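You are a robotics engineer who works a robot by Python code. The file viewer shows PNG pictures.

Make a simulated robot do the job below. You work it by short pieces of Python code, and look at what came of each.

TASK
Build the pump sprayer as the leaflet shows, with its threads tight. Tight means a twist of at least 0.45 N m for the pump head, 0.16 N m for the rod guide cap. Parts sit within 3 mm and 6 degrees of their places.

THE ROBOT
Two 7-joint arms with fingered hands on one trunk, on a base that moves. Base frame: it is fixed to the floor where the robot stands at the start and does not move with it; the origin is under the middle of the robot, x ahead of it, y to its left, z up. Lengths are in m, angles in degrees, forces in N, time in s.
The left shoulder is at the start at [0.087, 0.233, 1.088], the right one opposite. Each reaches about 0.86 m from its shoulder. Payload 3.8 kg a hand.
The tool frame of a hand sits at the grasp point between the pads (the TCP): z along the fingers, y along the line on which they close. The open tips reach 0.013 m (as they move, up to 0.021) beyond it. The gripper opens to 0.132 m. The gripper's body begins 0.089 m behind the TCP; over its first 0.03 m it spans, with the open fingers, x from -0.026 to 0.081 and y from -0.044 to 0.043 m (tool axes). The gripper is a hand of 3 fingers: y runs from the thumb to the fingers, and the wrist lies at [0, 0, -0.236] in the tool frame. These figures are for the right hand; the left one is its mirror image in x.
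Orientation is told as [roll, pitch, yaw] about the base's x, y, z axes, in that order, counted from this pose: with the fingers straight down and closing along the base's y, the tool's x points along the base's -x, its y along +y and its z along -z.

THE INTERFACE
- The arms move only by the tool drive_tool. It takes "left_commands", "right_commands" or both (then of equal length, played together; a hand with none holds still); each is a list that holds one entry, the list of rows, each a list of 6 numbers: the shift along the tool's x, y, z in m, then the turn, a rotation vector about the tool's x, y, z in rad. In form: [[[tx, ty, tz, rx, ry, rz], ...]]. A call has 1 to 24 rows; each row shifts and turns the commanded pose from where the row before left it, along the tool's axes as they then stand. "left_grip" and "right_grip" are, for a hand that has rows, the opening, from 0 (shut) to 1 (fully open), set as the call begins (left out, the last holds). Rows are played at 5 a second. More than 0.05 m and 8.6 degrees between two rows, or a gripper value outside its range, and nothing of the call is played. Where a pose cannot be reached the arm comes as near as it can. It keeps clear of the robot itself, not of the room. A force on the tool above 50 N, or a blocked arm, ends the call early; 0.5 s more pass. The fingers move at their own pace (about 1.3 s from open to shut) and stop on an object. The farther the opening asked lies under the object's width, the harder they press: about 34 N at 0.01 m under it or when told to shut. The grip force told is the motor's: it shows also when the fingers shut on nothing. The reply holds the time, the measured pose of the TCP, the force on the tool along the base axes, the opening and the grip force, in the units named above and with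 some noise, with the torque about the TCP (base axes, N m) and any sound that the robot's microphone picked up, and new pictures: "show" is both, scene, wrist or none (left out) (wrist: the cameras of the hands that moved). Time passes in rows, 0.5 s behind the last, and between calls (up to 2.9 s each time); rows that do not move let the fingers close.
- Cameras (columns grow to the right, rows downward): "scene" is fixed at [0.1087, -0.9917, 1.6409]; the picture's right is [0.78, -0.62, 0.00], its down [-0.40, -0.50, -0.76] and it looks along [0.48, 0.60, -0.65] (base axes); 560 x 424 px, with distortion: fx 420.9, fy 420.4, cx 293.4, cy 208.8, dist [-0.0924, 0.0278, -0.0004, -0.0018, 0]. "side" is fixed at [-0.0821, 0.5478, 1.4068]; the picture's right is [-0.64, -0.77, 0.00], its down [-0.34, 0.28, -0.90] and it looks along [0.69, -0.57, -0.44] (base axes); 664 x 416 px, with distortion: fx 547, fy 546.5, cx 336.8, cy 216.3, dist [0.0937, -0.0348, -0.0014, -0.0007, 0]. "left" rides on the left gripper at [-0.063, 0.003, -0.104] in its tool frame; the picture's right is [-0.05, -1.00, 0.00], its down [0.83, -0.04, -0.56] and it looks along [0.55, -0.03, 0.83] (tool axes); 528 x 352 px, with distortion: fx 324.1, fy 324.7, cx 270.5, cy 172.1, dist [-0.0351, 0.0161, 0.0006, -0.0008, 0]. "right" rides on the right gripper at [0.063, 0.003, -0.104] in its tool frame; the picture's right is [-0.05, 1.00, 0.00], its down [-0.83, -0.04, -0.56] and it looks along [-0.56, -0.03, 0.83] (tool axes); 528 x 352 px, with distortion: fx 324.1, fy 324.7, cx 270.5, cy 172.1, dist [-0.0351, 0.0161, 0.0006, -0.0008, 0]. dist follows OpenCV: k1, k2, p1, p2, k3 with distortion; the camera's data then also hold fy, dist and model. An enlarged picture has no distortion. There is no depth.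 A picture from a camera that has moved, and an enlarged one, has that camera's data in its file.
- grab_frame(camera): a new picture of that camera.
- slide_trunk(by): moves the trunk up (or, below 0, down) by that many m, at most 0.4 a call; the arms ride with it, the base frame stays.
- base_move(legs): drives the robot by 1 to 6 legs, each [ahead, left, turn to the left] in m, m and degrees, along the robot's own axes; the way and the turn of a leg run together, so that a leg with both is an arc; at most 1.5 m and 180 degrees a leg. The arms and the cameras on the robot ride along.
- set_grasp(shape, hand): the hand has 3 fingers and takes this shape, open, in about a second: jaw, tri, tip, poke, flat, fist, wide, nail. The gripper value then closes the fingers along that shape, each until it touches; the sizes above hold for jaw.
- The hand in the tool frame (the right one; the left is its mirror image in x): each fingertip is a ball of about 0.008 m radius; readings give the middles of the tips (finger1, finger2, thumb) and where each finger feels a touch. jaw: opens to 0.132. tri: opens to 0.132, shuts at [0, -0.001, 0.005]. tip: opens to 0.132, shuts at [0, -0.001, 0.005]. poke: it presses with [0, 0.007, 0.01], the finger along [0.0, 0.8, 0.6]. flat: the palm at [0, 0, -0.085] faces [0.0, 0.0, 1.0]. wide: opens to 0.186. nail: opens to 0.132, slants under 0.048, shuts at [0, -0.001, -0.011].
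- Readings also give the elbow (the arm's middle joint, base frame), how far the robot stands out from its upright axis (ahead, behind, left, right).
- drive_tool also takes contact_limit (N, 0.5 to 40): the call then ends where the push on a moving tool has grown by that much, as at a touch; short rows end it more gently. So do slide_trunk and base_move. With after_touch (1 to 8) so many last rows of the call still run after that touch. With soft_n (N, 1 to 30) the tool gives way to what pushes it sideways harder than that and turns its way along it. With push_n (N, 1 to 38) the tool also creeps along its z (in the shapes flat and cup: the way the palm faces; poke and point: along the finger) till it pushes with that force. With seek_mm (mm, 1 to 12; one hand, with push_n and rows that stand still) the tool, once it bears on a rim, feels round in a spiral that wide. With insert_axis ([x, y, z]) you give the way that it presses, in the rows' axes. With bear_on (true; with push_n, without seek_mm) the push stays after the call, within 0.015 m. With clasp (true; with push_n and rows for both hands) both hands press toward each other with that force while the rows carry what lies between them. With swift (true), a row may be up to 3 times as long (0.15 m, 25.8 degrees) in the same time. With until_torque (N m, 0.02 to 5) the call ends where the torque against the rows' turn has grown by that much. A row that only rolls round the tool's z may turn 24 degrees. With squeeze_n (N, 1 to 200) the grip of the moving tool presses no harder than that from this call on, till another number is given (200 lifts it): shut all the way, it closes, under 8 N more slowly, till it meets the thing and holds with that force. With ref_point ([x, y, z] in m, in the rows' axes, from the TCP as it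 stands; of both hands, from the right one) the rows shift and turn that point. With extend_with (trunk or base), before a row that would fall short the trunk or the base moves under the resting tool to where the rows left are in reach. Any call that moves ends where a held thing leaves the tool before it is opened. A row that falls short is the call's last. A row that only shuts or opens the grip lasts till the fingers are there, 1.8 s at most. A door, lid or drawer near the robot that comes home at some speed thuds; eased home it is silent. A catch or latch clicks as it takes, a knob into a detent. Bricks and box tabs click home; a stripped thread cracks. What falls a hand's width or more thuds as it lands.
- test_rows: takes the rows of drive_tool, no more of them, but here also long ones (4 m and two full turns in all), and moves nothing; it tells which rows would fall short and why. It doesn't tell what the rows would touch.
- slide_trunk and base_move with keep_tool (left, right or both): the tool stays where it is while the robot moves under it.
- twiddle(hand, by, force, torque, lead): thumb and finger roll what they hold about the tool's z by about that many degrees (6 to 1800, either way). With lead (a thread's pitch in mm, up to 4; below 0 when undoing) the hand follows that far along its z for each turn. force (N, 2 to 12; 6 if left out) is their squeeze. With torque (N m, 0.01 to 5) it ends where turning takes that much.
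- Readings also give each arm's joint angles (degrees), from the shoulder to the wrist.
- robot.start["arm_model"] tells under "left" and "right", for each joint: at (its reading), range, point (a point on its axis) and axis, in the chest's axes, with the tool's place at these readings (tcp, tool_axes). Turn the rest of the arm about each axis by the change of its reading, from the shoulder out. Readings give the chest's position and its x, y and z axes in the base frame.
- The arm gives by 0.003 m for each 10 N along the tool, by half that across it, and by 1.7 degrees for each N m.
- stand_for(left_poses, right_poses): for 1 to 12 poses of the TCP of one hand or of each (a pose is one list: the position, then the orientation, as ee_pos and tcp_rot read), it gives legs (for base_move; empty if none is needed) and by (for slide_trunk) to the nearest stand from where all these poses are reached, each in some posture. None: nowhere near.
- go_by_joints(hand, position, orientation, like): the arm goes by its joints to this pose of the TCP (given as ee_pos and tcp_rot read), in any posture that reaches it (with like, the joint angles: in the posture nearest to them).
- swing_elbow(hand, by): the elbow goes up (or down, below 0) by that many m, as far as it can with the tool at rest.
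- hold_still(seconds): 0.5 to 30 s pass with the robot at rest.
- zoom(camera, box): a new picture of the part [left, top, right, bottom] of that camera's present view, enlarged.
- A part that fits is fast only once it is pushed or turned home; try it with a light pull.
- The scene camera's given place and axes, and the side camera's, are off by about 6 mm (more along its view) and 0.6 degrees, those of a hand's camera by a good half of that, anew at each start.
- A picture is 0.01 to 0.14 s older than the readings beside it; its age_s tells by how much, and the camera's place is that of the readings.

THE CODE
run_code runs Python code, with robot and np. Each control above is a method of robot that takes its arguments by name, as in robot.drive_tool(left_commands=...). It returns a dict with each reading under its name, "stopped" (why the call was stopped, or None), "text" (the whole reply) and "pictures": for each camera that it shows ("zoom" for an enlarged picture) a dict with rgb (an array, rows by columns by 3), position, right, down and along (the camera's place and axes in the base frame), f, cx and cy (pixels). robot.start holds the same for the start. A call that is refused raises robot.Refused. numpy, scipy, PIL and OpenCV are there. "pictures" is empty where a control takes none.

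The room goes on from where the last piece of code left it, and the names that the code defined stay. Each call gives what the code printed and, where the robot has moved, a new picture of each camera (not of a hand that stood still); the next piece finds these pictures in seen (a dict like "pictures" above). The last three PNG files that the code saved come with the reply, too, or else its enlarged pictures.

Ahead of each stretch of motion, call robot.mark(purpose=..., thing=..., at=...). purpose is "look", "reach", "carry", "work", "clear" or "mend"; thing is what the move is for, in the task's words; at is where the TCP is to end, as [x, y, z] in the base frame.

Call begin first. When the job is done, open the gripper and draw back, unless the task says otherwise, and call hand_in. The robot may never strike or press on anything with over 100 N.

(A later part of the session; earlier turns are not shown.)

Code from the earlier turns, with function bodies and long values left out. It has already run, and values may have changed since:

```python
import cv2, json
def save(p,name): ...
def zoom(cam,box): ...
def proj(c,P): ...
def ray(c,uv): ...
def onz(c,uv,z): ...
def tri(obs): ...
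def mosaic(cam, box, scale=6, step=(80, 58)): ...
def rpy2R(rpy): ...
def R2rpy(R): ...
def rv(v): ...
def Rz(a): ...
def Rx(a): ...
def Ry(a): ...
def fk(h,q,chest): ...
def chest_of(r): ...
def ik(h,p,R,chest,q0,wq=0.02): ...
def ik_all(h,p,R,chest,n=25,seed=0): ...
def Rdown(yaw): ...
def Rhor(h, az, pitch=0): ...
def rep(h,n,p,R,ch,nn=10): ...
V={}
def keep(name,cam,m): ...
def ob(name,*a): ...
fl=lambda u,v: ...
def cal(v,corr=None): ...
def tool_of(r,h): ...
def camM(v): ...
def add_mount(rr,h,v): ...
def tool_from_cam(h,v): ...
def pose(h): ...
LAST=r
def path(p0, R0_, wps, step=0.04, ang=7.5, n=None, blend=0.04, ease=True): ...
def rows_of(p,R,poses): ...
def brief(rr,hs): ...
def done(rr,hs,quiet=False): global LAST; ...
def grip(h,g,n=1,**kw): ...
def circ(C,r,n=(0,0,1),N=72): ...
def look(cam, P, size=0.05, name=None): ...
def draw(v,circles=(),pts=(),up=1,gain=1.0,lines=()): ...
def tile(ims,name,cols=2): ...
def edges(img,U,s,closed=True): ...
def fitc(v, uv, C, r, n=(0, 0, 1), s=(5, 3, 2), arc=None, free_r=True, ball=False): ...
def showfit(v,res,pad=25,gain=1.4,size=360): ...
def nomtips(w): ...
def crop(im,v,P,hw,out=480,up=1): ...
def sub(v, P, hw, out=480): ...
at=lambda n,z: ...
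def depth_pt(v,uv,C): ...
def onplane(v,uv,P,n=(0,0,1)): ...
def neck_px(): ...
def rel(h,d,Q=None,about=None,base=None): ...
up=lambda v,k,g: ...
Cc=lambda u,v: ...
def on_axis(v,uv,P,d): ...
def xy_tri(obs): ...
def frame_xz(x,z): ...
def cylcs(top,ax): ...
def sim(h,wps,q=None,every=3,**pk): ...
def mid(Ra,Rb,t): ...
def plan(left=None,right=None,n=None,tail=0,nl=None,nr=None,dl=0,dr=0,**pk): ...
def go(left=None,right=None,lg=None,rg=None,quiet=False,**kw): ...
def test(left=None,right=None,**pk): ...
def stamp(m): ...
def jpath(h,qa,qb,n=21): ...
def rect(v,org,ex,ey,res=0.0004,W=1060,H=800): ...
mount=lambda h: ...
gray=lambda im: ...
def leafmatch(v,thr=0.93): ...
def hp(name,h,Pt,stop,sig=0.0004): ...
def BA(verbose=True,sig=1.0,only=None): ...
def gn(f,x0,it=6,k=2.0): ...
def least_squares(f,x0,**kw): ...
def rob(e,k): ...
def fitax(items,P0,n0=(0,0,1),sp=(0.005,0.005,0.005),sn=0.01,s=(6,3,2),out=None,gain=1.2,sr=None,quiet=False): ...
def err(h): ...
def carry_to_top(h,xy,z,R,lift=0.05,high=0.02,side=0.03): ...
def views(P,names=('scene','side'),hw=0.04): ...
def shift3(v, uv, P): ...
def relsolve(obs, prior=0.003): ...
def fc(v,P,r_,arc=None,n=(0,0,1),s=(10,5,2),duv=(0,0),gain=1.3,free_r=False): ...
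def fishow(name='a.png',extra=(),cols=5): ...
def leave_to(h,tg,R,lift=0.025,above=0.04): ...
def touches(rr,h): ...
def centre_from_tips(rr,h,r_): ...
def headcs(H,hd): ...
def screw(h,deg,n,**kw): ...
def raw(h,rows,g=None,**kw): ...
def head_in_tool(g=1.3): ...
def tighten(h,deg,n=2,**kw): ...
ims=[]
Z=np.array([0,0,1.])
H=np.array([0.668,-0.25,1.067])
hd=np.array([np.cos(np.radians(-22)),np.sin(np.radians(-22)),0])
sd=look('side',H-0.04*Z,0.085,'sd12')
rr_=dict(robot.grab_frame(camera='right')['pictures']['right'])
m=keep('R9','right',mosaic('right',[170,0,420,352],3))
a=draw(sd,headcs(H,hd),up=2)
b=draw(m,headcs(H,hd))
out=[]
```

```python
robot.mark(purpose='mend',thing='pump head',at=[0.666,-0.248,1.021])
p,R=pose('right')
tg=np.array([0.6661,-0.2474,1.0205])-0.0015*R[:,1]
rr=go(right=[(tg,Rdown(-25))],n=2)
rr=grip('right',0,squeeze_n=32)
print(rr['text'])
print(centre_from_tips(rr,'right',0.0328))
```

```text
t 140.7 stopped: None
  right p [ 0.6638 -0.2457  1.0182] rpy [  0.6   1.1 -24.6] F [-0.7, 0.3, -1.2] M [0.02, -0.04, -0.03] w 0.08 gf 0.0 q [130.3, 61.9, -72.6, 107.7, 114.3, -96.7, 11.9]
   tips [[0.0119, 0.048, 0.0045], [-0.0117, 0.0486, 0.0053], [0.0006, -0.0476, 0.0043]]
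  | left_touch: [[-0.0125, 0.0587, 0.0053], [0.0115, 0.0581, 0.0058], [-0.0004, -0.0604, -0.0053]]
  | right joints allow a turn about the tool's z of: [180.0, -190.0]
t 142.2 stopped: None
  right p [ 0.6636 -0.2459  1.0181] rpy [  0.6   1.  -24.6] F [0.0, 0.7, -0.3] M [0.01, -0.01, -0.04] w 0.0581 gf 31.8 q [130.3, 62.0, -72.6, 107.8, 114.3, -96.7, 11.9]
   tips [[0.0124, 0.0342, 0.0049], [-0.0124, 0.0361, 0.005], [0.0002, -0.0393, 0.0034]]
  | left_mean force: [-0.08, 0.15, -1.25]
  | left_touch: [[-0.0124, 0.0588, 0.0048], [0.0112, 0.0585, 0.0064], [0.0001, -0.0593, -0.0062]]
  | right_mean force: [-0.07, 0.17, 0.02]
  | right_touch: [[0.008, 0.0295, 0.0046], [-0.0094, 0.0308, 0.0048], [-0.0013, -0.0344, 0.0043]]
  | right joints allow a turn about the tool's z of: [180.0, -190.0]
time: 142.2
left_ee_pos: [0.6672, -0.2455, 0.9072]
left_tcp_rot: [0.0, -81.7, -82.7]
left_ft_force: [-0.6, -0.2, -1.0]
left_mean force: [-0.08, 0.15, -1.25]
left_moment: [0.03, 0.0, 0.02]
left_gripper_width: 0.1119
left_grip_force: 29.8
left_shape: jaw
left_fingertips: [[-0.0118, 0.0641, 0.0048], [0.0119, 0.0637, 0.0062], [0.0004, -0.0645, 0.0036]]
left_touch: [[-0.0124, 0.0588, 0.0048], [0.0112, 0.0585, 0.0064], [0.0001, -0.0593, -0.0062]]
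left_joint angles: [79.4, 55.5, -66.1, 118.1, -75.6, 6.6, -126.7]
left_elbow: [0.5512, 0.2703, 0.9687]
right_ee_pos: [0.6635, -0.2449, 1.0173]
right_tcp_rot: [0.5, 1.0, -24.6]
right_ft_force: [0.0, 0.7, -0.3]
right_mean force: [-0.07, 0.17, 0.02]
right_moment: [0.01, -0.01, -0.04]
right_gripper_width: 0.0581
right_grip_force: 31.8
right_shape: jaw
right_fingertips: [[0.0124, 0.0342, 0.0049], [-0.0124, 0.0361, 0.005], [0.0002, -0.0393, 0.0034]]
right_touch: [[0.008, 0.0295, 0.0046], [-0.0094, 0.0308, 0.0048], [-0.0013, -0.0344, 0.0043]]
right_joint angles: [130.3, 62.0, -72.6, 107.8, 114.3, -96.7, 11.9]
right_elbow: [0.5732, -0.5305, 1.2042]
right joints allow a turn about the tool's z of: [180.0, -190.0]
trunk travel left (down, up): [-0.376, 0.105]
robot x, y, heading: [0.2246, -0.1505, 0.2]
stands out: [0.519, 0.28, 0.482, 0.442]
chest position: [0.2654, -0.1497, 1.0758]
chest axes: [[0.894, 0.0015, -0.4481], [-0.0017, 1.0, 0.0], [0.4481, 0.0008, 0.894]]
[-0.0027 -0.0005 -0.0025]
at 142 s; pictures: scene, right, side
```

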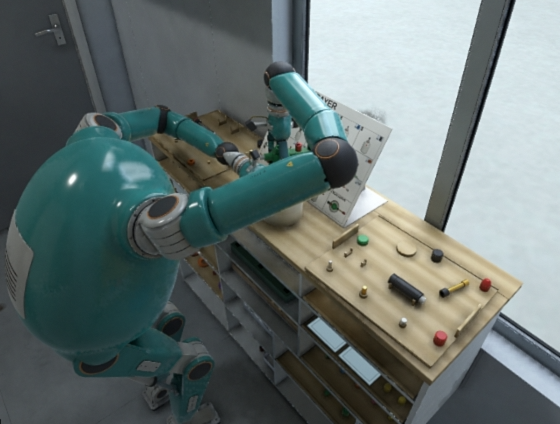

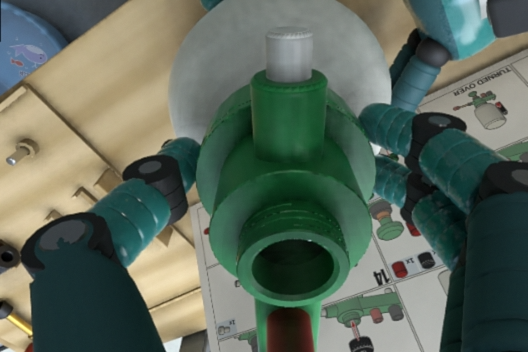

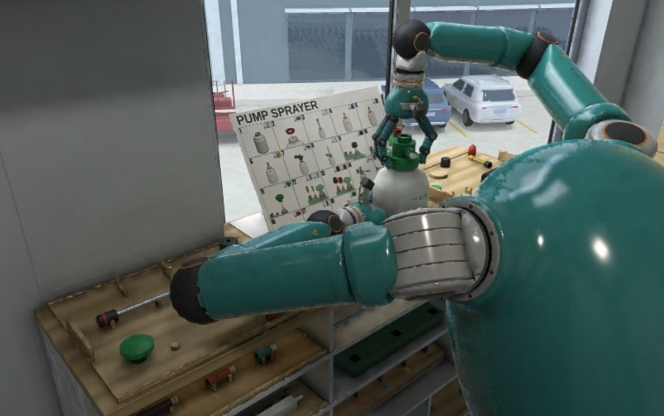

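```python
robot.mark(purpose='work',thing='pump head',at=[0.664,-0.246,1.018])
y0=R2rpy(pose('right')[1])[2]
rr=tighten('right',24,n=24,until_torque=0.5,ref_point=[-0.0025,-0.0005,0.0])
print(rr['text'])
```

```text
t 148.8 yaw -41.0 F [-2.8, -0.4, -0.9] M [-0.05, 0.06, 0.24] | other [1.7, 0.1, -2.0] [0.0, 0.19, -0.25] stopped in row 19 (right hand): the torque grew by the amount asked; the commanded pose is now the measured one []
time: 148.8
left_ee_pos: [0.6655, -0.2489, 0.907]
left_tcp_rot: [-6.2, -81.5, -77.9]
left_ft_force: [1.7, 0.1, -2.0]
left_moment: [0.0, 0.19, -0.25]
left_gripper_width: 0.1119
left_grip_force: 30.3
left_shape: jaw
left_fingertips: [[-0.0118, 0.0641, 0.0048], [0.0116, 0.0639, 0.0057], [-0.001, -0.0643, 0.0042]]
left_touch: [[-0.0119, 0.0592, 0.0046], [0.0113, 0.0587, 0.0066], [0.0006, -0.059, -0.0058]]
left_joint angles: [77.1, 54.2, -62.6, 117.4, -73.3, 10.3, -129.2]
left_elbow: [0.5482, 0.2694, 0.9564]
right_ee_pos: [0.664, -0.2451, 1.0177]
right_tcp_rot: [-0.1, 1.2, -41.0]
right_ft_force: [-2.8, -0.4, -0.9]
right_moment: [-0.05, 0.06, 0.24]
right_gripper_width: 0.0557
right_grip_force: 32.1
right_shape: jaw
right_fingertips: [[0.0113, 0.0325, 0.0042], [-0.0124, 0.0361, 0.005], [0.0003, -0.0379, 0.0037]]
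right_touch: [[0.0085, 0.0289, 0.0041], [-0.0108, 0.0311, 0.0054], [-0.0007, -0.0328, 0.0044]]
right_joint angles: [131.3, 62.0, -73.9, 107.4, 114.8, -96.3, 27.9]
right_elbow: [0.5737, -0.5275, 1.2087]
right joints allow a turn about the tool's z of: [150.0, -200.0]
trunk travel left (down, up): [-0.376, 0.105]
robot x, y, heading: [0.2246, -0.1505, 0.2]
stands out: [0.518, 0.28, 0.482, 0.44]
chest position: [0.2654, -0.1498, 1.0758]
chest axes: [[0.894, 0.0015, -0.448], [-0.0016, 1.0, 0.0], [0.448, 0.0007, 0.894]]
stopped in row 19 (right hand): the torque grew by the amount asked; the commanded pose is now the measured one
at 149 s; pictures: scene, right, left, side
```

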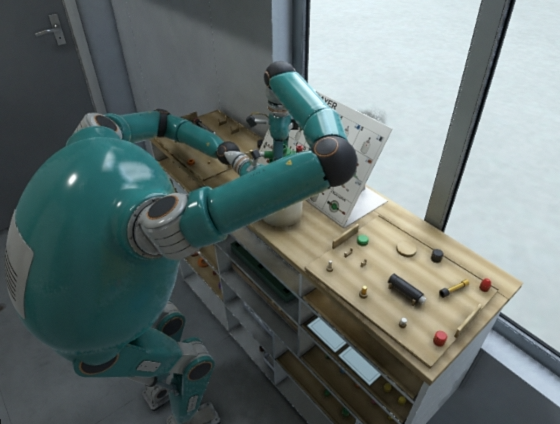

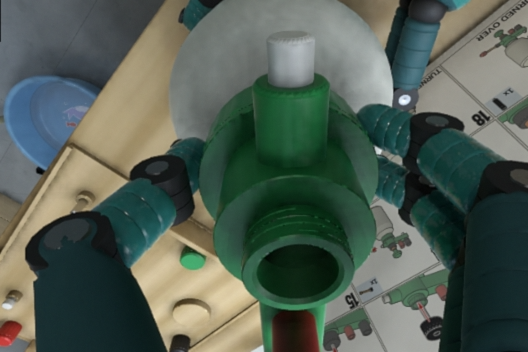

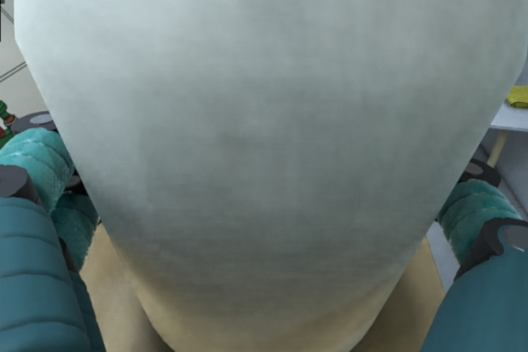

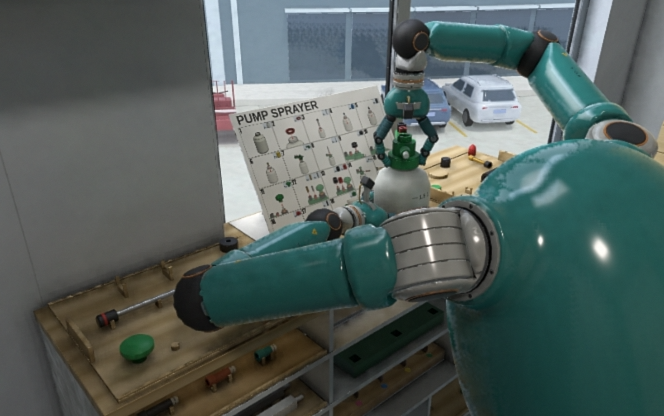

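```python
rr=tighten('right',12,n=12,until_torque=0.38,ref_point=[-0.0015,-0.0005,0.0])
print(rr['right_touch'],rr['right_gripper_width'],rr['left_ee_pos'],rr['left_tcp_rot'])
```

```text
t 151.3 yaw -44.7 F [-2.8, -1.8, -0.5] M [-0.06, 0.08, 0.29] | other [2.8, 0.8, -3.8] [-0.03, 0.16, -0.33] stopped in row 6 (right hand): the torque grew by the amount asked; the commanded pose is now the measured one []
[[0.0091, 0.0291, 0.0053], [-0.012, 0.0305, 0.0046], [-0.0005, -0.033, 0.0039]] 0.0556 [0.6623, -0.2502, 0.9084] [-9.4, -81.6, -76.0]
at 151 s; pictures: scene, right, left, side
```

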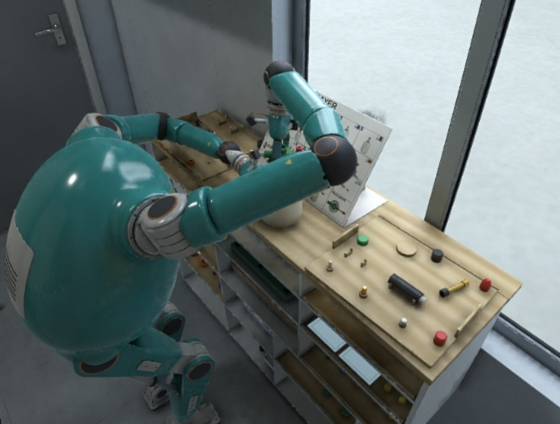

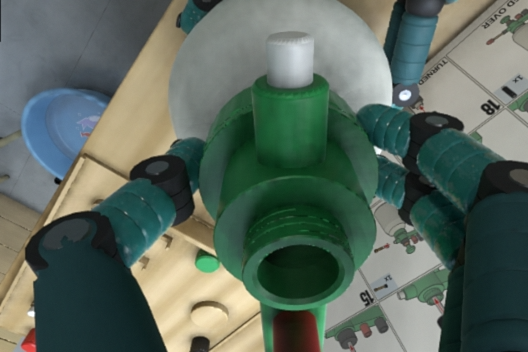

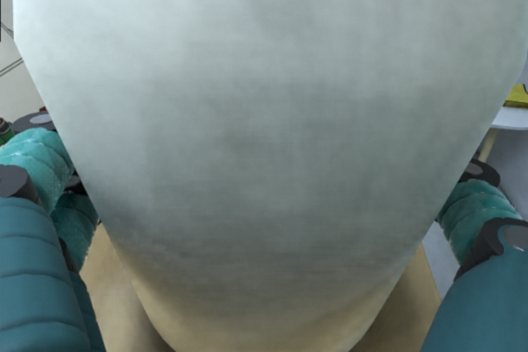

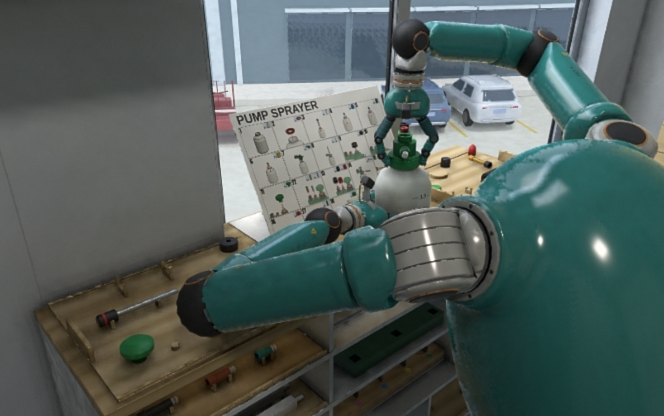

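```python
rr=robot.drive_tool(right_commands=[[[0,0,0,0,0,np.radians(3.5/3)]]*3+[[0]*6]],ref_point=[-0.0015,-0.0005,0.0]);done(rr,['right'])
print(rr['left_moment'],rr['left_ft_force'],[l for l in rr['text'].split('\n') if 'heard' in l])
```

```text
t 152.4 stopped: None
  right p [ 0.662  -0.2463  1.0194] rpy [ -0.7   1.1 -47.5] F [-3.4, -1.4, -0.7] M [-0.08, 0.12, 0.68] w 0.0556 gf 32.3 q [131.7, 61.8, -74.4, 107.2, 115.4, -96.5, 34.4]
   tips [[0.0113, 0.0325, 0.0042], [-0.0124, 0.0361, 0.005], [0.0008, -0.0386, 0.004]]
  | left_touch: [[-0.0117, 0.0581, 0.0046], [0.0103, 0.0593, 0.0063], [0.0001, -0.0592, -0.0046]]
  | right_touch: [[0.0094, 0.0288, 0.0048], [-0.0116, 0.0306, 0.0045], [-0.001, -0.033, 0.0039]]
  | right joints allow a turn about the tool's z of: [150.0, -210.0]
[-0.08, 0.2, -0.7] [2.3, 1.2, -3.2] []
at 152 s; pictures: scene, side
```

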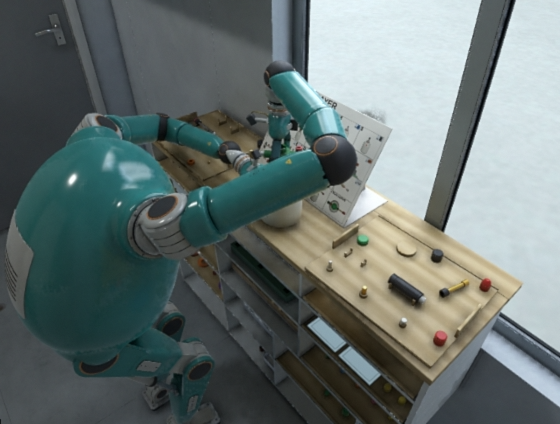

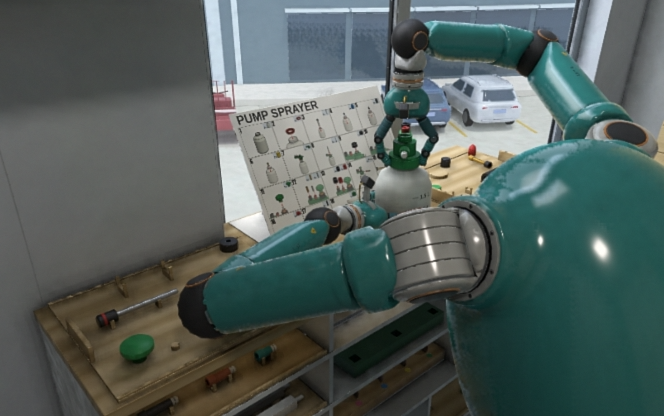

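```python
pl,Rl=pose('left');pr,Rr=pose('right')
Grod=np.array([0.7294,0.309,0.8625])
wl=[(pl-0.075*Rl[:,2]+[0,0,0.005],Rl),(np.array([0.68,0.02,0.99]),mid(Rl,Rdown(-88),0.4)),(Grod+[0,-0.03,0.10],Rdown(-88)),(Grod+[0,0,0.05],Rdown(-88))]
ql=sim('left',wl)
ax=pr+Rr@np.array([-0.0015,-0.0005,0])
wr=[rel('right',[0,0,0.004*min(1,k)],Rz(a),ax,(pr,Rr)) for k,a in enumerate([5,15,45,75,105,137.5])]
sim('right',wr)
print('rod to top')
ch=chest_of(LAST)
q=ql
for p,R in path(*wl[-1],[(Grod+[0,-0.02,0.12],Rdown(-88)),(np.array([0.69,0.0,1.12]),mid(Rdown(-88),Rhor('left',-88,0),0.6)),(np.array([0.666,-0.22,1.17]),Rhor('left',-88,0)),(np.array([0.666,-0.247,1.10]),Rhor('left',-88,0))])[::3]:
    q,e=ik('left',p,R,ch,q,wq=0.3);print(p.round(3),q.round(0),fk('left',q,ch)[2][3].round(2),round(e,1))
```

```text
0 [ 0.661 -0.23   0.912] [  71.   55.  -55.  118.  -67.   17. -136.] elbow [0.53 0.28 0.94] wrist [0.64 0.   0.95] err 0.0
3 [ 0.663 -0.121  0.942] [  66.   73.  -40.  123.  -54.   33. -139.] elbow [0.48 0.35 1.  ] wrist [0.65 0.1  1.01] err 0.0
6 [ 0.676 -0.014  0.978] [  72.   89.  -35.  118.  -47.   55. -138.] elbow [0.45 0.38 1.08] wrist [0.66 0.18 1.12] err 0.0
9 [0.695 0.096 0.982] [  80.   94.  -37.  107.  -53.   78. -140.] elbow [0.44 0.38 1.12] wrist [0.69 0.23 1.18] err 0.0
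12 [0.716 0.208 0.97 ] [  87.   93.  -41.   96.  -69.   97. -147.] elbow [0.45 0.38 1.12] wrist [0.71 0.26 1.2 ] err 0.0
15 [0.729 0.3   0.927] [  85.   93.  -46.   90.  -83.   98. -157.] elbow [0.44 0.38 1.12] wrist [0.73 0.3  1.16] err 0.0
16 [0.729 0.309 0.913] [  83.   94.  -47.   90.  -83.   96. -158.] elbow [0.44 0.38 1.12] wrist [0.73 0.31 1.15] err 0.0
0 [ 0.662 -0.246  1.02 ] [131.  62. -74. 107. 115. -97.  31.] elbow [ 0.58 -0.53  1.21] wrist [ 0.67 -0.25  1.26] err 0.0
3 [ 0.661 -0.247  1.023] [130.  61. -71. 107. 115. -99.  10.] elbow [ 0.58 -0.53  1.2 ] wrist [ 0.67 -0.25  1.26] err 0.0
6 [ 0.661 -0.247  1.023] [ 128.   60.  -68.  107.  114. -101.  -11.] elbow [ 0.58 -0.52  1.2 ] wrist [ 0.67 -0.24  1.26] err 0.0
9 [ 0.661 -0.248  1.023] [ 126.   60.  -66.  107.  112. -103.  -32.] elbow [ 0.59 -0.52  1.19] wrist [ 0.66 -0.24  1.26] err 0.0
12 [ 0.661 -0.248  1.023] [ 125.   59.  -63.  107.  111. -105.  -53.] elbow [ 0.59 -0.52  1.18] wrist [ 0.66 -0.24  1.26] err 0.0
15 [ 0.662 -0.249  1.023] [ 123.   58.  -61.  108.  110. -106.  -74.] elbow [ 0.59 -0.52  1.17] wrist [ 0.66 -0.24  1.26] err 0.0
18 [ 0.662 -0.249  1.023] [ 121.   58.  -59.  108.  109. -107.  -95.] elbow [ 0.59 -0.52  1.17] wrist [ 0.66 -0.24  1.26] err 0.0
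19 [ 0.662 -0.249  1.023] [ 121.   58.  -58.  108.  109. -107.  -98.] elbow [ 0.59 -0.52  1.17] wrist [ 0.66 -0.24  1.26] err 0.0
rod to top
[0.729 0.303 0.933] [  85.   93.  -46.   90.  -82.   99. -158.] [0.44 0.38 1.12] 0.0
[0.721 0.231 1.01 ] [  93.   91.  -42.   90.  -71.  105. -149.] [0.46 0.37 1.13] 0.0
[0.707 0.127 1.06 ] [  93.   90.  -36.   95.  -55.   96. -138.] [0.46 0.37 1.13] 0.0
[0.693 0.023 1.109] [  91.   86.  -31.  102.  -44.   79. -130.] [0.48 0.36 1.12] 0.0
[ 0.68  -0.088  1.14 ] [  89.   78.  -30.  112.  -44.   56. -122.] [0.51 0.34 1.09] 0.0
[ 0.668 -0.199  1.162] [  92.   64.  -38.  119.  -55.   29. -116.] [0.56 0.29 1.06] 0.0
[ 0.666 -0.247  1.1  ] [  88.   57.  -47.  120.  -64.   18. -118.] [0.57 0.26 1.02] 0.0
at 152 s; pictures: none, as the robot has not moved
```

```python
robot.mark(purpose='reach',thing='piston rod',at=list(Grod+[0,0,0.055]))
wl[-1]=(Grod+[0,0,0.055],Rdown(-88))
wr=[rel('right',[0.002*k/5,-0.001*k/5,0.004*min(1,k/0.3)],Rz(a),ax,(pr,Rr)) for k,a in [(0.3,4),(1,22),(2,50),(3,78),(4,106),(5,132.5)]]
RR=plan(wl,wr,n=20)
L_=[[0.]*6]*2+RR['left']+[[0.]*6]*2
R_=[[0,0,0,0,0,np.radians(-2.5)]]*2+[[0.]*6]*2+RR['right']
print(len(L_),np.degrees(np.abs(np.array(R_)[:,5]).max()),np.linalg.norm(np.array(L_)[:,:3],axis=1).max())
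print(robot.test_rows(left_commands=[L_],right_commands=[R_])['text'])
rr=done(robot.drive_tool(left_commands=[L_],right_commands=[R_],left_grip=1.0),['left','right'])
```

```text
24 6.9718063021389005 0.03178233915492139
every row is in reach
left fingertips at the last pose, as now bent (base frame): [[0.784, 0.303, 0.915], [0.783, 0.327, 0.914], [0.656, 0.308, 0.915]]
right fingertips at the last pose, as now bent (base frame): [[0.632, -0.261, 1.017], [0.63, -0.237, 1.017], [0.704, -0.251, 1.02]]
t 158.0 stopped: None
  left p [0.7196 0.3102 0.9218] rpy [  0.8   0.1 -86.7] F [0.1, -0.1, -0.3] M [-0.03, 0.03, 0.01] w 0.1317 gf 0.1 q [79.9, 95.5, -43.8, 92.1, -82.1, 95.6, -156.7]
   tips [[-0.0121, 0.0735, 0.0045], [0.0121, 0.0745, 0.0057], [0.0, -0.0762, 0.0038]]
  right p [ 0.6647 -0.2498  1.0223] rpy [-1.   0.6 88.7] F [-0.2, -1.0, -3.8] M [0.0, 0.01, 0.01] w 0.0557 gf 32.1 q [126.1, 60.5, -65.8, 108.2, 110.8, -101.9, -99.2]
   tips [[0.0113, 0.0325, 0.0042], [-0.0124, 0.0361, 0.005], [-0.0001, -0.0384, 0.0039]]
  | right_touch: [[0.0087, 0.0298, 0.0056], [-0.0105, 0.0311, 0.0048], [-0.0014, -0.0331, 0.0041]]
  | left joints allow a turn about the tool's z of: [10.0, -330.0]
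  | right joints allow a turn about the tool's z of: [290.0, -70.0]
at 158 s; pictures: scene, right, left, side
```

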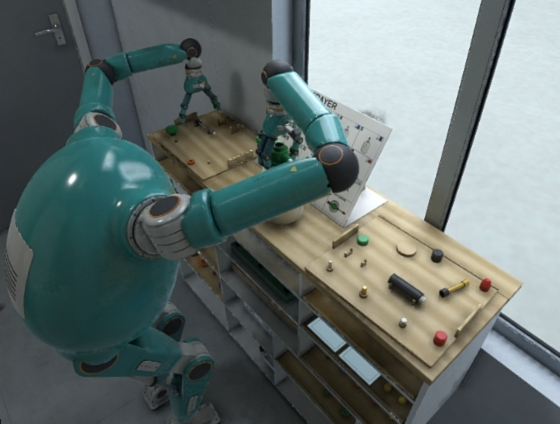

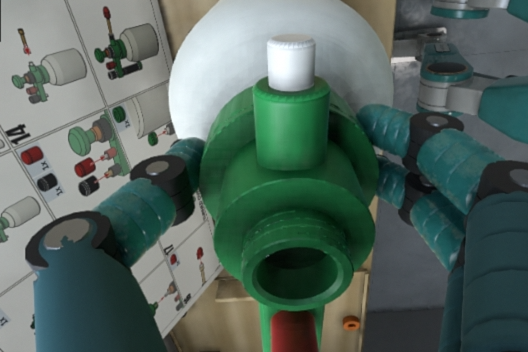

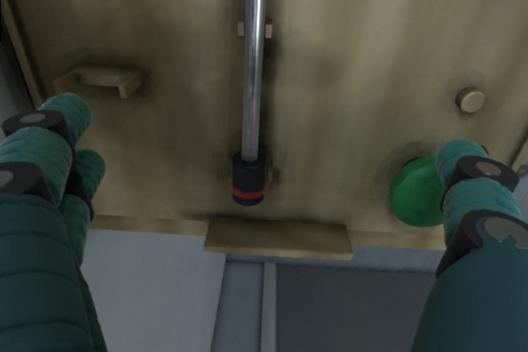

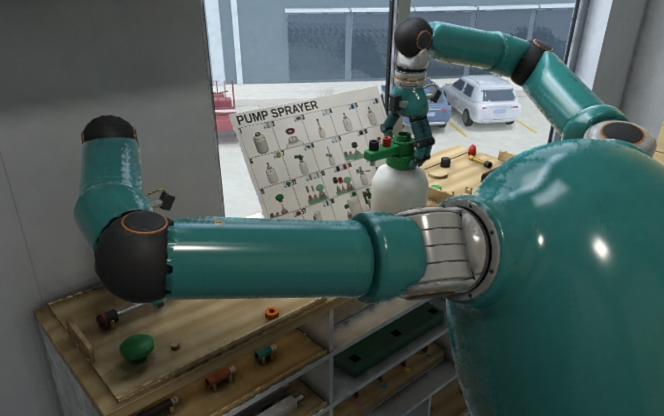

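```python
m=keep('L15','left',mosaic('left',[0,0,528,300],2.5))
tip=np.array([0.7317,0.2422,0.8625]);pe=np.array([0.727,0.378,0.8625]);u=(pe-tip)/np.linalg.norm(pe-tip)
a=draw(m,[(pe,0.0105,u),(pe-0.03*u,0.0105,u),(tip+0.06*u,0.004,u),(tip+0.03*u,0.004,u),(np.array([0.61,0.36,0.875]),0.027)],lines=[(tip,pe)],gain=1.6)
save(a,'a.png')
k=look('side',[0.61,0.36,0.87],0.06,'sdK');k2=look('scene',[0.61,0.36,0.87],0.08,'scK')
tile([draw(k,gain=1.5),draw(k2,gain=1.5)],'b.png')
```

```text
at 158 s; pictures: a.png, b.png
```

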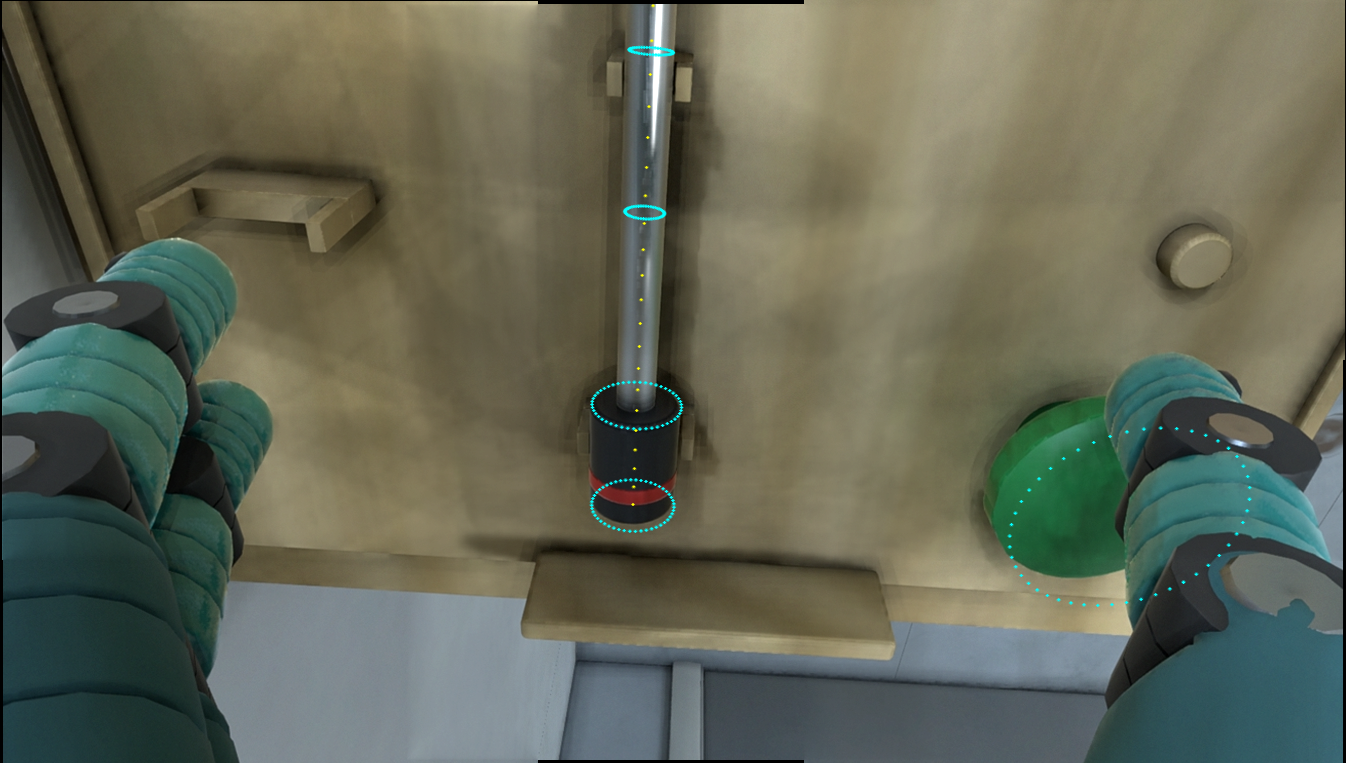

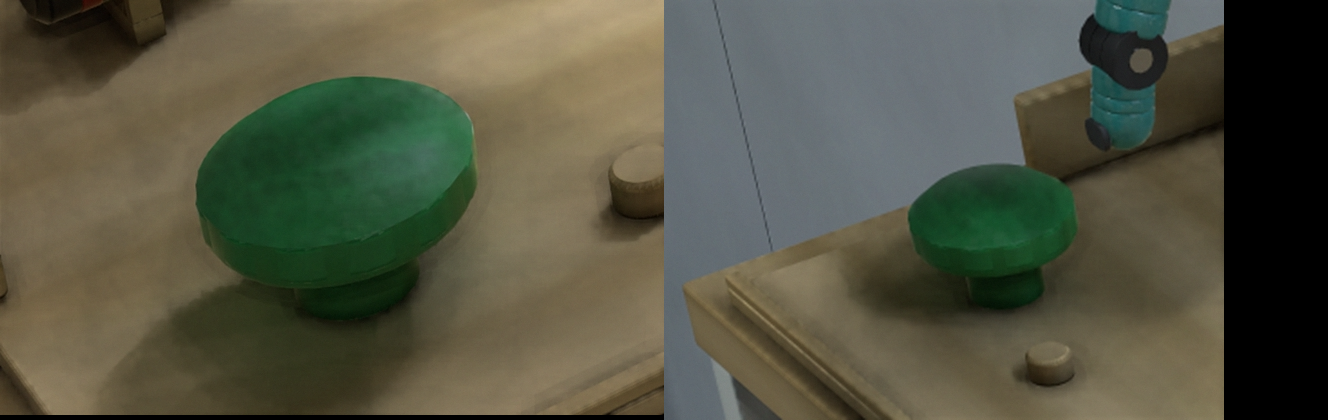

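```python
robot.mark(purpose='carry',thing='pump sprayer',at=[0.665,-0.25,1.018])
rr=go(right=[rel('right',[0,0,-0.008])],n=4,contact_limit=3.5)
def Rhor2(h,az,pitch): return Rhor(h,az,pitch)@Rz(180)
pr,Rr=pose('right');ax=pr+Rr@np.array([-0.0015,-0.0005,0]);print(ax)
B=np.r_[ax[:2],0.925]
wr=[(np.array([B[0],B[1]-0.05,1.03]),Rhor2('right',88,70)),(np.array([B[0]-0.006,B[1]-0.085,0.98]),Rhor2('right',85,35)),(B+[-0.004,-0.05,0.013],Rhor2('right',84,15)),(B,Rhor2('right',84,15))]
sim('right',wr);test(right=wr)
```

```text
t 159.2 stopped: stopped in row 4 (right hand): the force on the tool changed by as much as was asked; the commanded pose now lies on the row's line, as far along as the tool got
  right p [ 0.6645 -0.2496  1.0199] rpy [-0.9  0.6 88.6] F [0.5, -0.4, -2.0] M [-0.03, 0.04, 0.02] w 0.0557 gf 31.7 q [125.6, 60.4, -65.8, 108.4, 110.4, -101.7, -99.0]
   tips [[0.0113, 0.0325, 0.0042], [-0.0124, 0.0361, 0.005], [-0.0001, -0.0384, 0.0039]]
  | right_touch: [[0.0094, 0.0291, 0.0049], [-0.0115, 0.0304, 0.0056], [-0.0011, -0.0326, 0.0038]]
  | right joints allow a turn about the tool's z of: [290.0, -70.0]
  | stopped in row 4 (right hand): the force on the tool changed by as much as was asked; the commanded pose now lies on the row's line, as far along as the tool got
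[ 0.665  -0.2481  1.0199]
0 [ 0.665 -0.259  1.022] [ 124.   64.  -64.  110.  112.  -99. -101.] elbow [ 0.57 -0.55  1.18] wrist [ 0.66 -0.27  1.26] err 0.0
3 [ 0.664 -0.302  1.023] [ 110.   84.  -55.  115.  121.  -82. -116.] elbow [ 0.5  -0.64  1.15] wrist [ 0.66 -0.4   1.24] err 0.0
6 [ 0.661 -0.324  0.993] [  91.  100.  -54.  120.  138.  -57. -141.] elbow [ 0.42 -0.68  1.15] wrist [ 0.65 -0.49  1.16] err 0.0
9 [ 0.66  -0.312  0.954] [  54.   97.  -34.  119.  160.  -43. -171.] elbow [ 0.4 -0.7  1.1] wrist [ 0.64 -0.53  1.05] err 0.1
12 [ 0.665 -0.248  0.925] [  53.   82.  -35.  120.  149.  -35. -167.] elbow [ 0.43 -0.68  1.02] wrist [ 0.64 -0.48  0.99] err 0.0
13 rows; every row is in reach
right fingertips at the last pose, as now bent (base frame): [[0.634, -0.244, 0.911], [0.632, -0.237, 0.934], [0.705, -0.249, 0.923]]
at 159 s; pictures: scene, right, side
```

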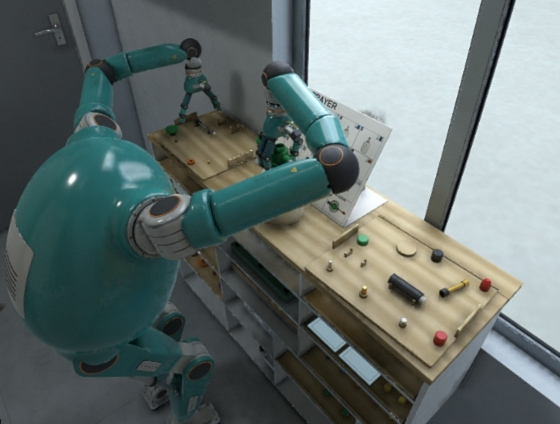

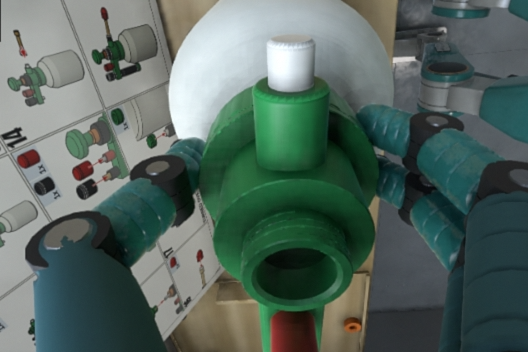

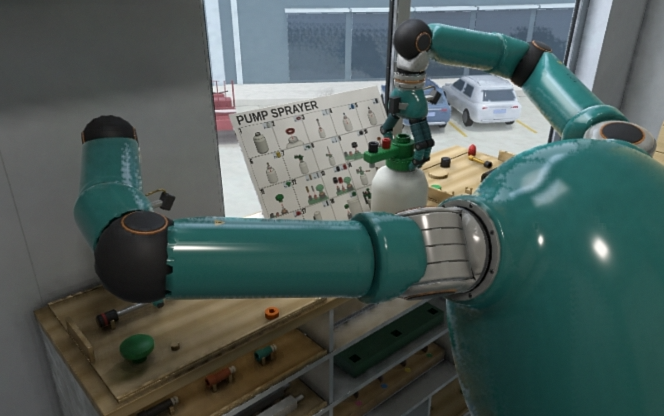

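```python
robot.mark(purpose='reach',thing='piston rod',at=list(Grod+[0,0,0.0045]))
B=np.r_[ax[:2],0.92]
wr=[(np.array([B[0],B[1]-0.06,1.04]),Rhor2('right',88,72)),(np.array([0.652,-0.39,1.03]),Rhor2('right',85,48)@Rz(55)),(np.array([0.647,-0.405,0.985]),Rhor2('right',82,28)@Rz(120)),
    (B+[-0.015,-0.10,0.028],Rhor('right',82,14)),(B+[-0.011,-0.075,0.019],Rhor('right',82,14))]
sim('right',wr,n=24)
wl=[(Grod+[-0.001,0,0.03],Rdown(-88)),(Grod+[-0.001,0,0.012],Rdown(-88))]
RR=plan(wl,wr,n=25,nl=8,dr=3,dl=3)
print(len(RR['right']),np.degrees(np.linalg.norm(np.array(RR['right'])[:,3:],axis=1)).round(1))
```

```text
0 [ 0.665 -0.266  1.026] [ 123.   66.  -63.  110.  112.  -99. -102.] elbow [ 0.57 -0.56  1.18] wrist [ 0.66 -0.28  1.26] err 0.0
3 [ 0.662 -0.328  1.038] [ 112.   87.  -57.  112.  125.  -86. -107.] elbow [ 0.49 -0.64  1.16] wrist [ 0.67 -0.42  1.25] err 0.0
6 [ 0.656 -0.365  1.033] [106.  99. -59. 113. 135. -76. -97.] elbow [ 0.42 -0.68  1.16] wrist [ 0.66 -0.5   1.23] err 0.0
9 [ 0.651 -0.392  1.024] [100. 109. -63. 114. 147. -68. -87.] elbow [ 0.37 -0.69  1.17] wrist [ 0.64 -0.56  1.19] err 0.0
12 [ 0.649 -0.398  1.006] [ 95. 112. -68. 113. 158. -63. -75.] elbow [ 0.36 -0.69  1.17] wrist [ 0.64 -0.59  1.15] err 0.0
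15 [ 0.647 -0.403  0.987] [ 129.  115. -111.  115.  163.  -58.  -60.] elbow [ 0.34 -0.7   1.16] wrist [ 0.62 -0.61  1.1 ] err 0.1
17 [ 0.648 -0.391  0.976] [ 162.  116. -146.  114.  163.  -56.  -44.] elbow [ 0.34 -0.7   1.14] wrist [ 0.62 -0.6   1.08] err 3.7
18 [ 0.648 -0.382  0.97 ] [ 161.  117. -146.  117.  163.  -54.  -36.] elbow [ 0.34 -0.7   1.14] wrist [ 0.61 -0.6   1.07] err 14.0
19 [ 0.649 -0.374  0.965] [ 160.  118. -146.  119.  163.  -52.  -27.] elbow [ 0.33 -0.7   1.13] wrist [ 0.6  -0.59  1.06] err 23.9
20 [ 0.649 -0.365  0.959] [ 160.  120. -146.  121.  163.  -50.  -18.] elbow [ 0.33 -0.7   1.13] wrist [ 0.59 -0.59  1.06] err 33.3
21 [ 0.65  -0.356  0.953] [ 159.  121. -146.  123.  163.  -47.  -10.] elbow [ 0.32 -0.7   1.12] wrist [ 0.58 -0.58  1.05] err 42.0
22 [ 0.651 -0.341  0.946] [ 158.  121. -146.  126.  163.  -43.   -2.] elbow [ 0.32 -0.7   1.12] wrist [ 0.58 -0.57  1.05] err 52.3
23 [ 0.654 -0.323  0.939] [ 157.  120. -146.  129.  163.  -39.   -1.] elbow [ 0.33 -0.7   1.13] wrist [ 0.57 -0.55  1.05] err 60.9
28 [0.  0.  0.  5.  8.8 7.6 8.8 9.  9.  9.  9.  9.  8.9 9.  9.  9.  9.  9.  9.  9.  8.9 9.  9.  9.  9.  9.  7.4 0.7]
at 159 s; pictures: none, as the robot has not moved
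```

```python
def azv(a): return np.array([np.cos(np.radians(a)),np.sin(np.radians(a)),0])
def mkwr(az,pt,roll=True):
    Rf=Rhor2('right',az,pt);zf=Rf[:,2];k=1 if roll else 0
    return [(np.array([B[0],B[1]-0.06,1.04]),Rhor2('right',84,74)),(np.r_[(B-0.14*azv((az+90)/2))[:2],1.03],Rhor2('right',(az+84)/2,55)@Rz(55*k)),(np.r_[(B-0.145*azv(az+5))[:2],0.995],Rhor2('right',az+3,pt+12)@Rz(120*k)),
    (B-0.11*zf,Rf@Rz(180*k)),(B-0.08*zf,Rf@Rz(180*k)),(B-0.005*zf,Rf@Rz(180*k))]
for az,pt,ro in [(50,22,True),(60,22,True),(50,22,False)]:
    print(az,pt,ro);wr=mkwr(az,pt,ro);sim('right',wr,every=4)
    ps=path(*pose('right'),wr,n=24,ease=False);print(robot.test_rows(right_commands=[rows_of(*pose('right'),ps)])['text'].split('\n')[0])
```

```text
50 22 True
0 [ 0.665 -0.263  1.025] [ 124.   65.  -64.  110.  112. -100. -100.] elbow [ 0.57 -0.55  1.18] wrist [ 0.66 -0.28  1.26] err 0.0
4 [ 0.654 -0.324  1.038] [115.  87. -58. 116. 122. -86. -96.] elbow [ 0.48 -0.64  1.17] wrist [ 0.64 -0.41  1.26] err 0.0
8 [ 0.635 -0.353  1.034] [111. 102. -58. 123. 127. -74. -78.] elbow [ 0.41 -0.68  1.17] wrist [ 0.61 -0.46  1.24] err 0.0
12 [ 0.616 -0.378  1.029] [108. 116. -61. 131. 132. -62. -60.] elbow [ 0.33 -0.69  1.18] wrist [ 0.56 -0.51  1.22] err 0.0
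16 [ 0.603 -0.374  1.016] [105. 126. -67. 137. 139. -48. -44.] elbow [ 0.28 -0.69  1.19] wrist [ 0.53 -0.53  1.18] err 0.0
20 [ 0.59  -0.37   1.003] [ 82. 137. -58. 143. 163. -31. -45.] elbow [ 0.24 -0.66  1.24] wrist [ 0.5  -0.53  1.15] err 9.1
21 [ 0.586 -0.368  0.999] [ 84. 137. -62. 143. 163. -30. -40.] elbow [ 0.24 -0.66  1.23] wrist [ 0.5  -0.54  1.14] err 19.1
22 [ 0.584 -0.367  0.996] [ 87. 136. -65. 143. 163. -29. -34.] elbow [ 0.24 -0.66  1.23] wrist [ 0.5  -0.54  1.14] err 27.9
23 [ 0.584 -0.363  0.992] [ 89. 135. -69. 143. 163. -28. -29.] elbow [ 0.24 -0.67  1.22] wrist [ 0.5  -0.55  1.13] err 33.1
24 [ 0.585 -0.359  0.988] [ 91. 133. -73. 143. 163. -26. -24.] elbow [ 0.25 -0.67  1.21] wrist [ 0.5  -0.55  1.12] err 35.3
25 [ 0.587 -0.354  0.984] [ 94. 132. -78. 143. 163. -25. -19.] elbow [ 0.25 -0.68  1.2 ] wrist [ 0.5  -0.55  1.11] err 37.5
26 [ 0.59  -0.349  0.98 ] [ 99. 130. -83. 143. 163. -23. -14.] elbow [ 0.26 -0.68  1.19] wrist [ 0.51 -0.55  1.1 ] err 39.8
27 [ 0.592 -0.344  0.976] [ 169.  145. -140.  143.  110.  -45.   36.] elbow [ 0.25 -0.69  1.02] wrist [ 0.5  -0.54  1.08] err 34.9
28 [ 0.594 -0.34   0.972] [ 169.  146. -142.  143.  109.  -42.   41.] elbow [ 0.25 -0.69  1.01] wrist [ 0.5  -0.54  1.07] err 36.9
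29 [ 0.596 -0.335  0.968] [ 169.  146. -145.  143.  108.  -39.   47.] elbow [ 0.25 -0.69  1.01] wrist [ 0.5  -0.53  1.06] err 39.1
30 [ 0.598 -0.329  0.964] [ 169.  146. -146.  143.  108.  -37.   53.] elbow [ 0.25 -0.69  1.01] wrist [ 0.5  -0.53  1.05] err 42.1
31 [ 0.609 -0.316  0.956] [ 156.  129. -146.  143.  119.  -15.   48.] elbow [ 0.29 -0.7   1.1 ] wrist [ 0.51 -0.52  1.04] err 44.1
32 [ 0.628 -0.292  0.943] [ 148.  111. -146.  143.  110.    5.   61.] elbow [ 0.36 -0.69  1.16] wrist [ 0.53 -0.49  1.02] err 39.3
33 [ 0.652 -0.264  0.928] [ 144.   94. -146.  143.  129.   22.   47.] elbow [ 0.44 -0.66  1.19] wrist [ 0.54 -0.45  1.01] err 27.0
34 [ 0.662 -0.252  0.922] [ 143.   87. -146.  143.  133.   29.   46.] elbow [ 0.47 -0.64  1.2 ] wrist [ 0.54 -0.43  1.  ] err 19.7
right hand would fall short: row 15, 16, 17, 18, 19, 20, 21, 22, 23, 24 (row 15: joint 4, 5 at its end (1 is at the shoulder); short by 0.006 m and 6.0 degrees; another posture of the arm reaches the last pose; with extend_with the robot looks for a place from which the rows are in reach)
60 22 True
0 [ 0.665 -0.263  1.025] [ 124.   65.  -64.  110.  112. -100. -100.] elbow [ 0.57 -0.55  1.18] wrist [ 0.66 -0.28  1.26] err 0.0
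4 [ 0.656 -0.326  1.038] [115.  87. -58. 115. 122. -86. -97.] elbow [ 0.48 -0.64  1.17] wrist [ 0.65 -0.41  1.26] err 0.0
8 [ 0.641 -0.358  1.033] [110. 101. -59. 121. 129. -75. -80.] elbow [ 0.41 -0.68  1.17] wrist [ 0.62 -0.47  1.24] err 0.0
12 [ 0.627 -0.383  1.027] [107. 114. -62. 126. 135. -63. -65.] elbow [ 0.34 -0.69  1.18] wrist [ 0.58 -0.52  1.22] err 0.0
16 [ 0.617 -0.382  1.013] [103. 122. -68. 131. 145. -51. -51.] elbow [ 0.3  -0.69  1.19] wrist [ 0.56 -0.54  1.18] err 0.0
20 [ 0.607 -0.38   0.999] [ 99. 129. -75. 137. 154. -38. -39.] elbow [ 0.26 -0.68  1.2 ] wrist [ 0.53 -0.55  1.14] err 0.0
24 [ 0.607 -0.366  0.984] [ 98. 129. -81. 141. 163. -29. -24.] elbow [ 0.27 -0.68  1.19] wrist [ 0.52 -0.55  1.1 ] err 0.0
28 [ 0.612 -0.345  0.968] [ 138.  129. -124.  143.  141.  -24.   17.] elbow [ 0.27 -0.7   1.12] wrist [ 0.51 -0.54  1.06] err 0.6
30 [ 0.621 -0.324  0.956] [ 158.  129. -146.  143.  125.  -20.   39.] elbow [ 0.29 -0.7   1.09] wrist [ 0.51 -0.52  1.04] err 2.3
31 [ 0.636 -0.298  0.943] [ 151.  114. -146.  143.  163.   -5.    5.] elbow [ 0.35 -0.7   1.15] wrist [ 0.53 -0.49  1.03] err 3.1
32 [ 0.655 -0.266  0.928] [ 123.  102. -119.  143.  123.    8.   49.] elbow [ 0.41 -0.68  1.16] wrist [ 0.54 -0.46  1.02] err 0.2
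33 [ 0.663 -0.252  0.922] [ 125.   97. -122.  142.  128.   12.   45.] elbow [ 0.44 -0.67  1.16] wrist [ 0.55 -0.44  1.01] err 0.0
right hand would fall short: row 23, 24 (row 23: joint 3, 4, 5 at its end (1 is at the shoulder); short by 0.007 m and 0.0 degrees; another posture of the arm reaches the last pose; with extend_with the robot looks for a place from which the rows are in reach)
50 22 False
0 [ 0.665 -0.263  1.024] [ 124.   65.  -64.  110.  112. -100. -100.] elbow [ 0.57 -0.55  1.18] wrist [ 0.66 -0.28  1.26] err 0.0
4 [ 0.636 -0.351  1.034] [ 110.  101.  -56.  125.  125.  -75. -109.] elbow [ 0.42 -0.68  1.17] wrist [ 0.6  -0.45  1.24] err 0.0
8 [ 0.592 -0.37   1.004] [  76.  138.  -51.  143.  163.  -30. -149.] elbow [ 0.24 -0.65  1.25] wrist [ 0.5  -0.53  1.16] err 9.1
9 [ 0.588 -0.36   0.992] [  85.  134.  -65.  143.  163.  -26. -153.] elbow [ 0.25 -0.67  1.23] wrist [ 0.5  -0.54  1.13] err 31.8
10 [ 0.593 -0.342  0.975] [ 101.  128.  -88.  143.  163.  -20. -162.] elbow [ 0.27 -0.69  1.19] wrist [ 0.51 -0.54  1.08] err 47.8
11 [ 0.608 -0.317  0.958] [ 159.  130. -146.  143.  114.  -19. -125.] elbow [ 0.28 -0.7   1.09] wrist [ 0.51 -0.52  1.05] err 43.6
12 [ 0.629 -0.291  0.943] [ 148.  110. -146.  143.  112.    6. -121.] elbow [ 0.37 -0.69  1.16] wrist [ 0.53 -0.48  1.02] err 38.9
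13 [ 0.652 -0.264  0.928] [ 144.   94. -146.  143.  129.   22. -133.] elbow [ 0.44 -0.66  1.19] wrist [ 0.54 -0.45  1.01] err 26.8
14 [ 0.662 -0.252  0.922] [ 143.   87. -146.  143.  133.   29. -134.] elbow [ 0.47 -0.64  1.2 ] wrist [ 0.54 -0.43  1.  ] err 19.7
right hand would fall short: row 16, 17, 18, 19, 20 (row 16: joint 4 at its end (1 is at the shoulder); short by 0.003 m and 2.0 degrees; another posture of the arm reaches the last pose; with extend_with the robot looks for a place from which the rows are in reach)
at 159 s; pictures: scene, side
```

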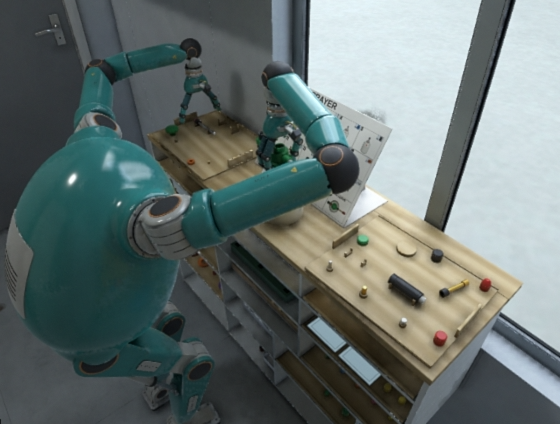

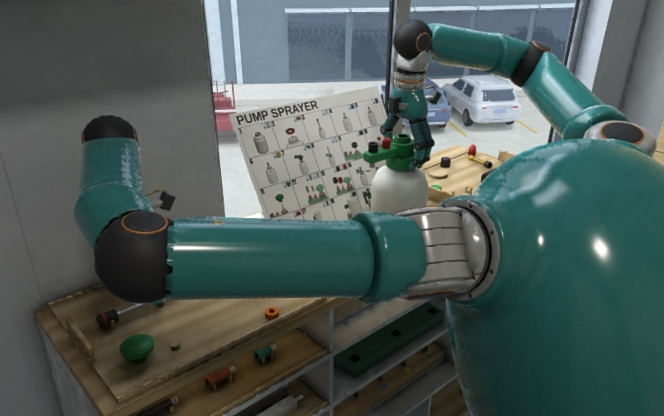

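```python
for az,pt,ro in [(90,20,True),(100,20,True),(90,20,False)]:
    print(az,pt,ro);wr=mkwr(az,pt,ro);sim('right',wr,every=6)
    ps=path(*pose('right'),wr,n=24,ease=False);print(robot.test_rows(right_commands=[rows_of(*pose('right'),ps)])['text'].split('\n')[0])
rep('right','x',B,Rhor('right',90,20),chest_of(LAST),20)
```

```text
90 20 True
0 [ 0.665 -0.263  1.025] [ 124.   65.  -64.  110.  112. -100. -100.] elbow [ 0.57 -0.55  1.18] wrist [ 0.66 -0.28  1.26] err 0.0
6 [ 0.665 -0.352  1.034] [111.  92. -59. 111. 128. -84. -95.] elbow [ 0.46 -0.66  1.16] wrist [ 0.67 -0.46  1.25] err 0.0
12 [ 0.669 -0.389  1.02 ] [103. 101. -64. 107. 143. -75. -76.] elbow [ 0.41 -0.68  1.16] wrist [ 0.68 -0.54  1.2 ] err 0.0
18 [ 0.677 -0.391  0.996] [ 96. 102. -71. 103. 160. -69. -55.] elbow [ 0.41 -0.69  1.15] wrist [ 0.69 -0.59  1.12] err 0.0
24 [ 0.669 -0.365  0.97 ] [ 60.  98. -38. 106. 163. -63. -16.] elbow [ 0.4  -0.69  1.1 ] wrist [ 0.68 -0.58  1.06] err 0.0
30 [ 0.665 -0.253  0.922] [ 63.  83. -43. 117. 149. -42.  13.] elbow [ 0.45 -0.68  1.04] wrist [ 0.67 -0.47  1.  ] err 0.0
every row is in reach
100 20 True
0 [ 0.665 -0.263  1.025] [ 124.   65.  -64.  110.  112. -100. -100.] elbow [ 0.57 -0.55  1.18] wrist [ 0.66 -0.28  1.26] err 0.0
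6 [ 0.672 -0.356  1.034] [111.  91. -59. 108. 128. -85. -97.] elbow [ 0.47 -0.66  1.16] wrist [ 0.68 -0.46  1.24] err 0.0
12 [ 0.687 -0.388  1.017] [104.  94. -65.  98. 143. -82. -78.] elbow [ 0.45 -0.67  1.15] wrist [ 0.72 -0.54  1.19] err 0.0
18 [ 0.701 -0.385  0.992] [ 98.  92. -71.  90. 159. -80. -53.] elbow [ 0.46 -0.67  1.13] wrist [ 0.75 -0.58  1.11] err 0.0
24 [ 0.687 -0.358  0.965] [ 80.  90. -58.  95. 163. -74. -14.] elbow [ 0.45 -0.68  1.09] wrist [ 0.73 -0.57  1.05] err 0.0
29 [ 0.666 -0.253  0.922] [ 77.  82. -58. 108. 157. -53.   3.] elbow [ 0.48 -0.66  1.05] wrist [ 0.7  -0.47  1.  ] err 0.0
every row is in reach
90 20 False
0 [ 0.665 -0.263  1.024] [ 124.   65.  -64.  110.  112. -100. -100.] elbow [ 0.57 -0.55  1.18] wrist [ 0.66 -0.28  1.26] err 0.0
6 [ 0.67  -0.39   1.015] [  95.  103.  -58.  108.  145.  -71. -154.] elbow [ 0.4  -0.69  1.16] wrist [ 0.67 -0.56  1.18] err 0.0
12 [ 0.665 -0.269  0.928] [  55.   82.  -32.  115.  145.  -47. -163.] elbow [ 0.44 -0.68  1.02] wrist [ 0.67 -0.49  1.01] err 0.0
13 [ 0.665 -0.253  0.922] [  57.   80.  -35.  116.  143.  -45. -161.] elbow [ 0.44 -0.68  1.02] wrist [ 0.67 -0.47  1.  ] err 0.0
every row is in reach
  right x 15 28 [  44.   42.    3.  116.  -75.   80. -135.] [ 0.44 -0.58  0.84]
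at 159 s; pictures: scene, side
```

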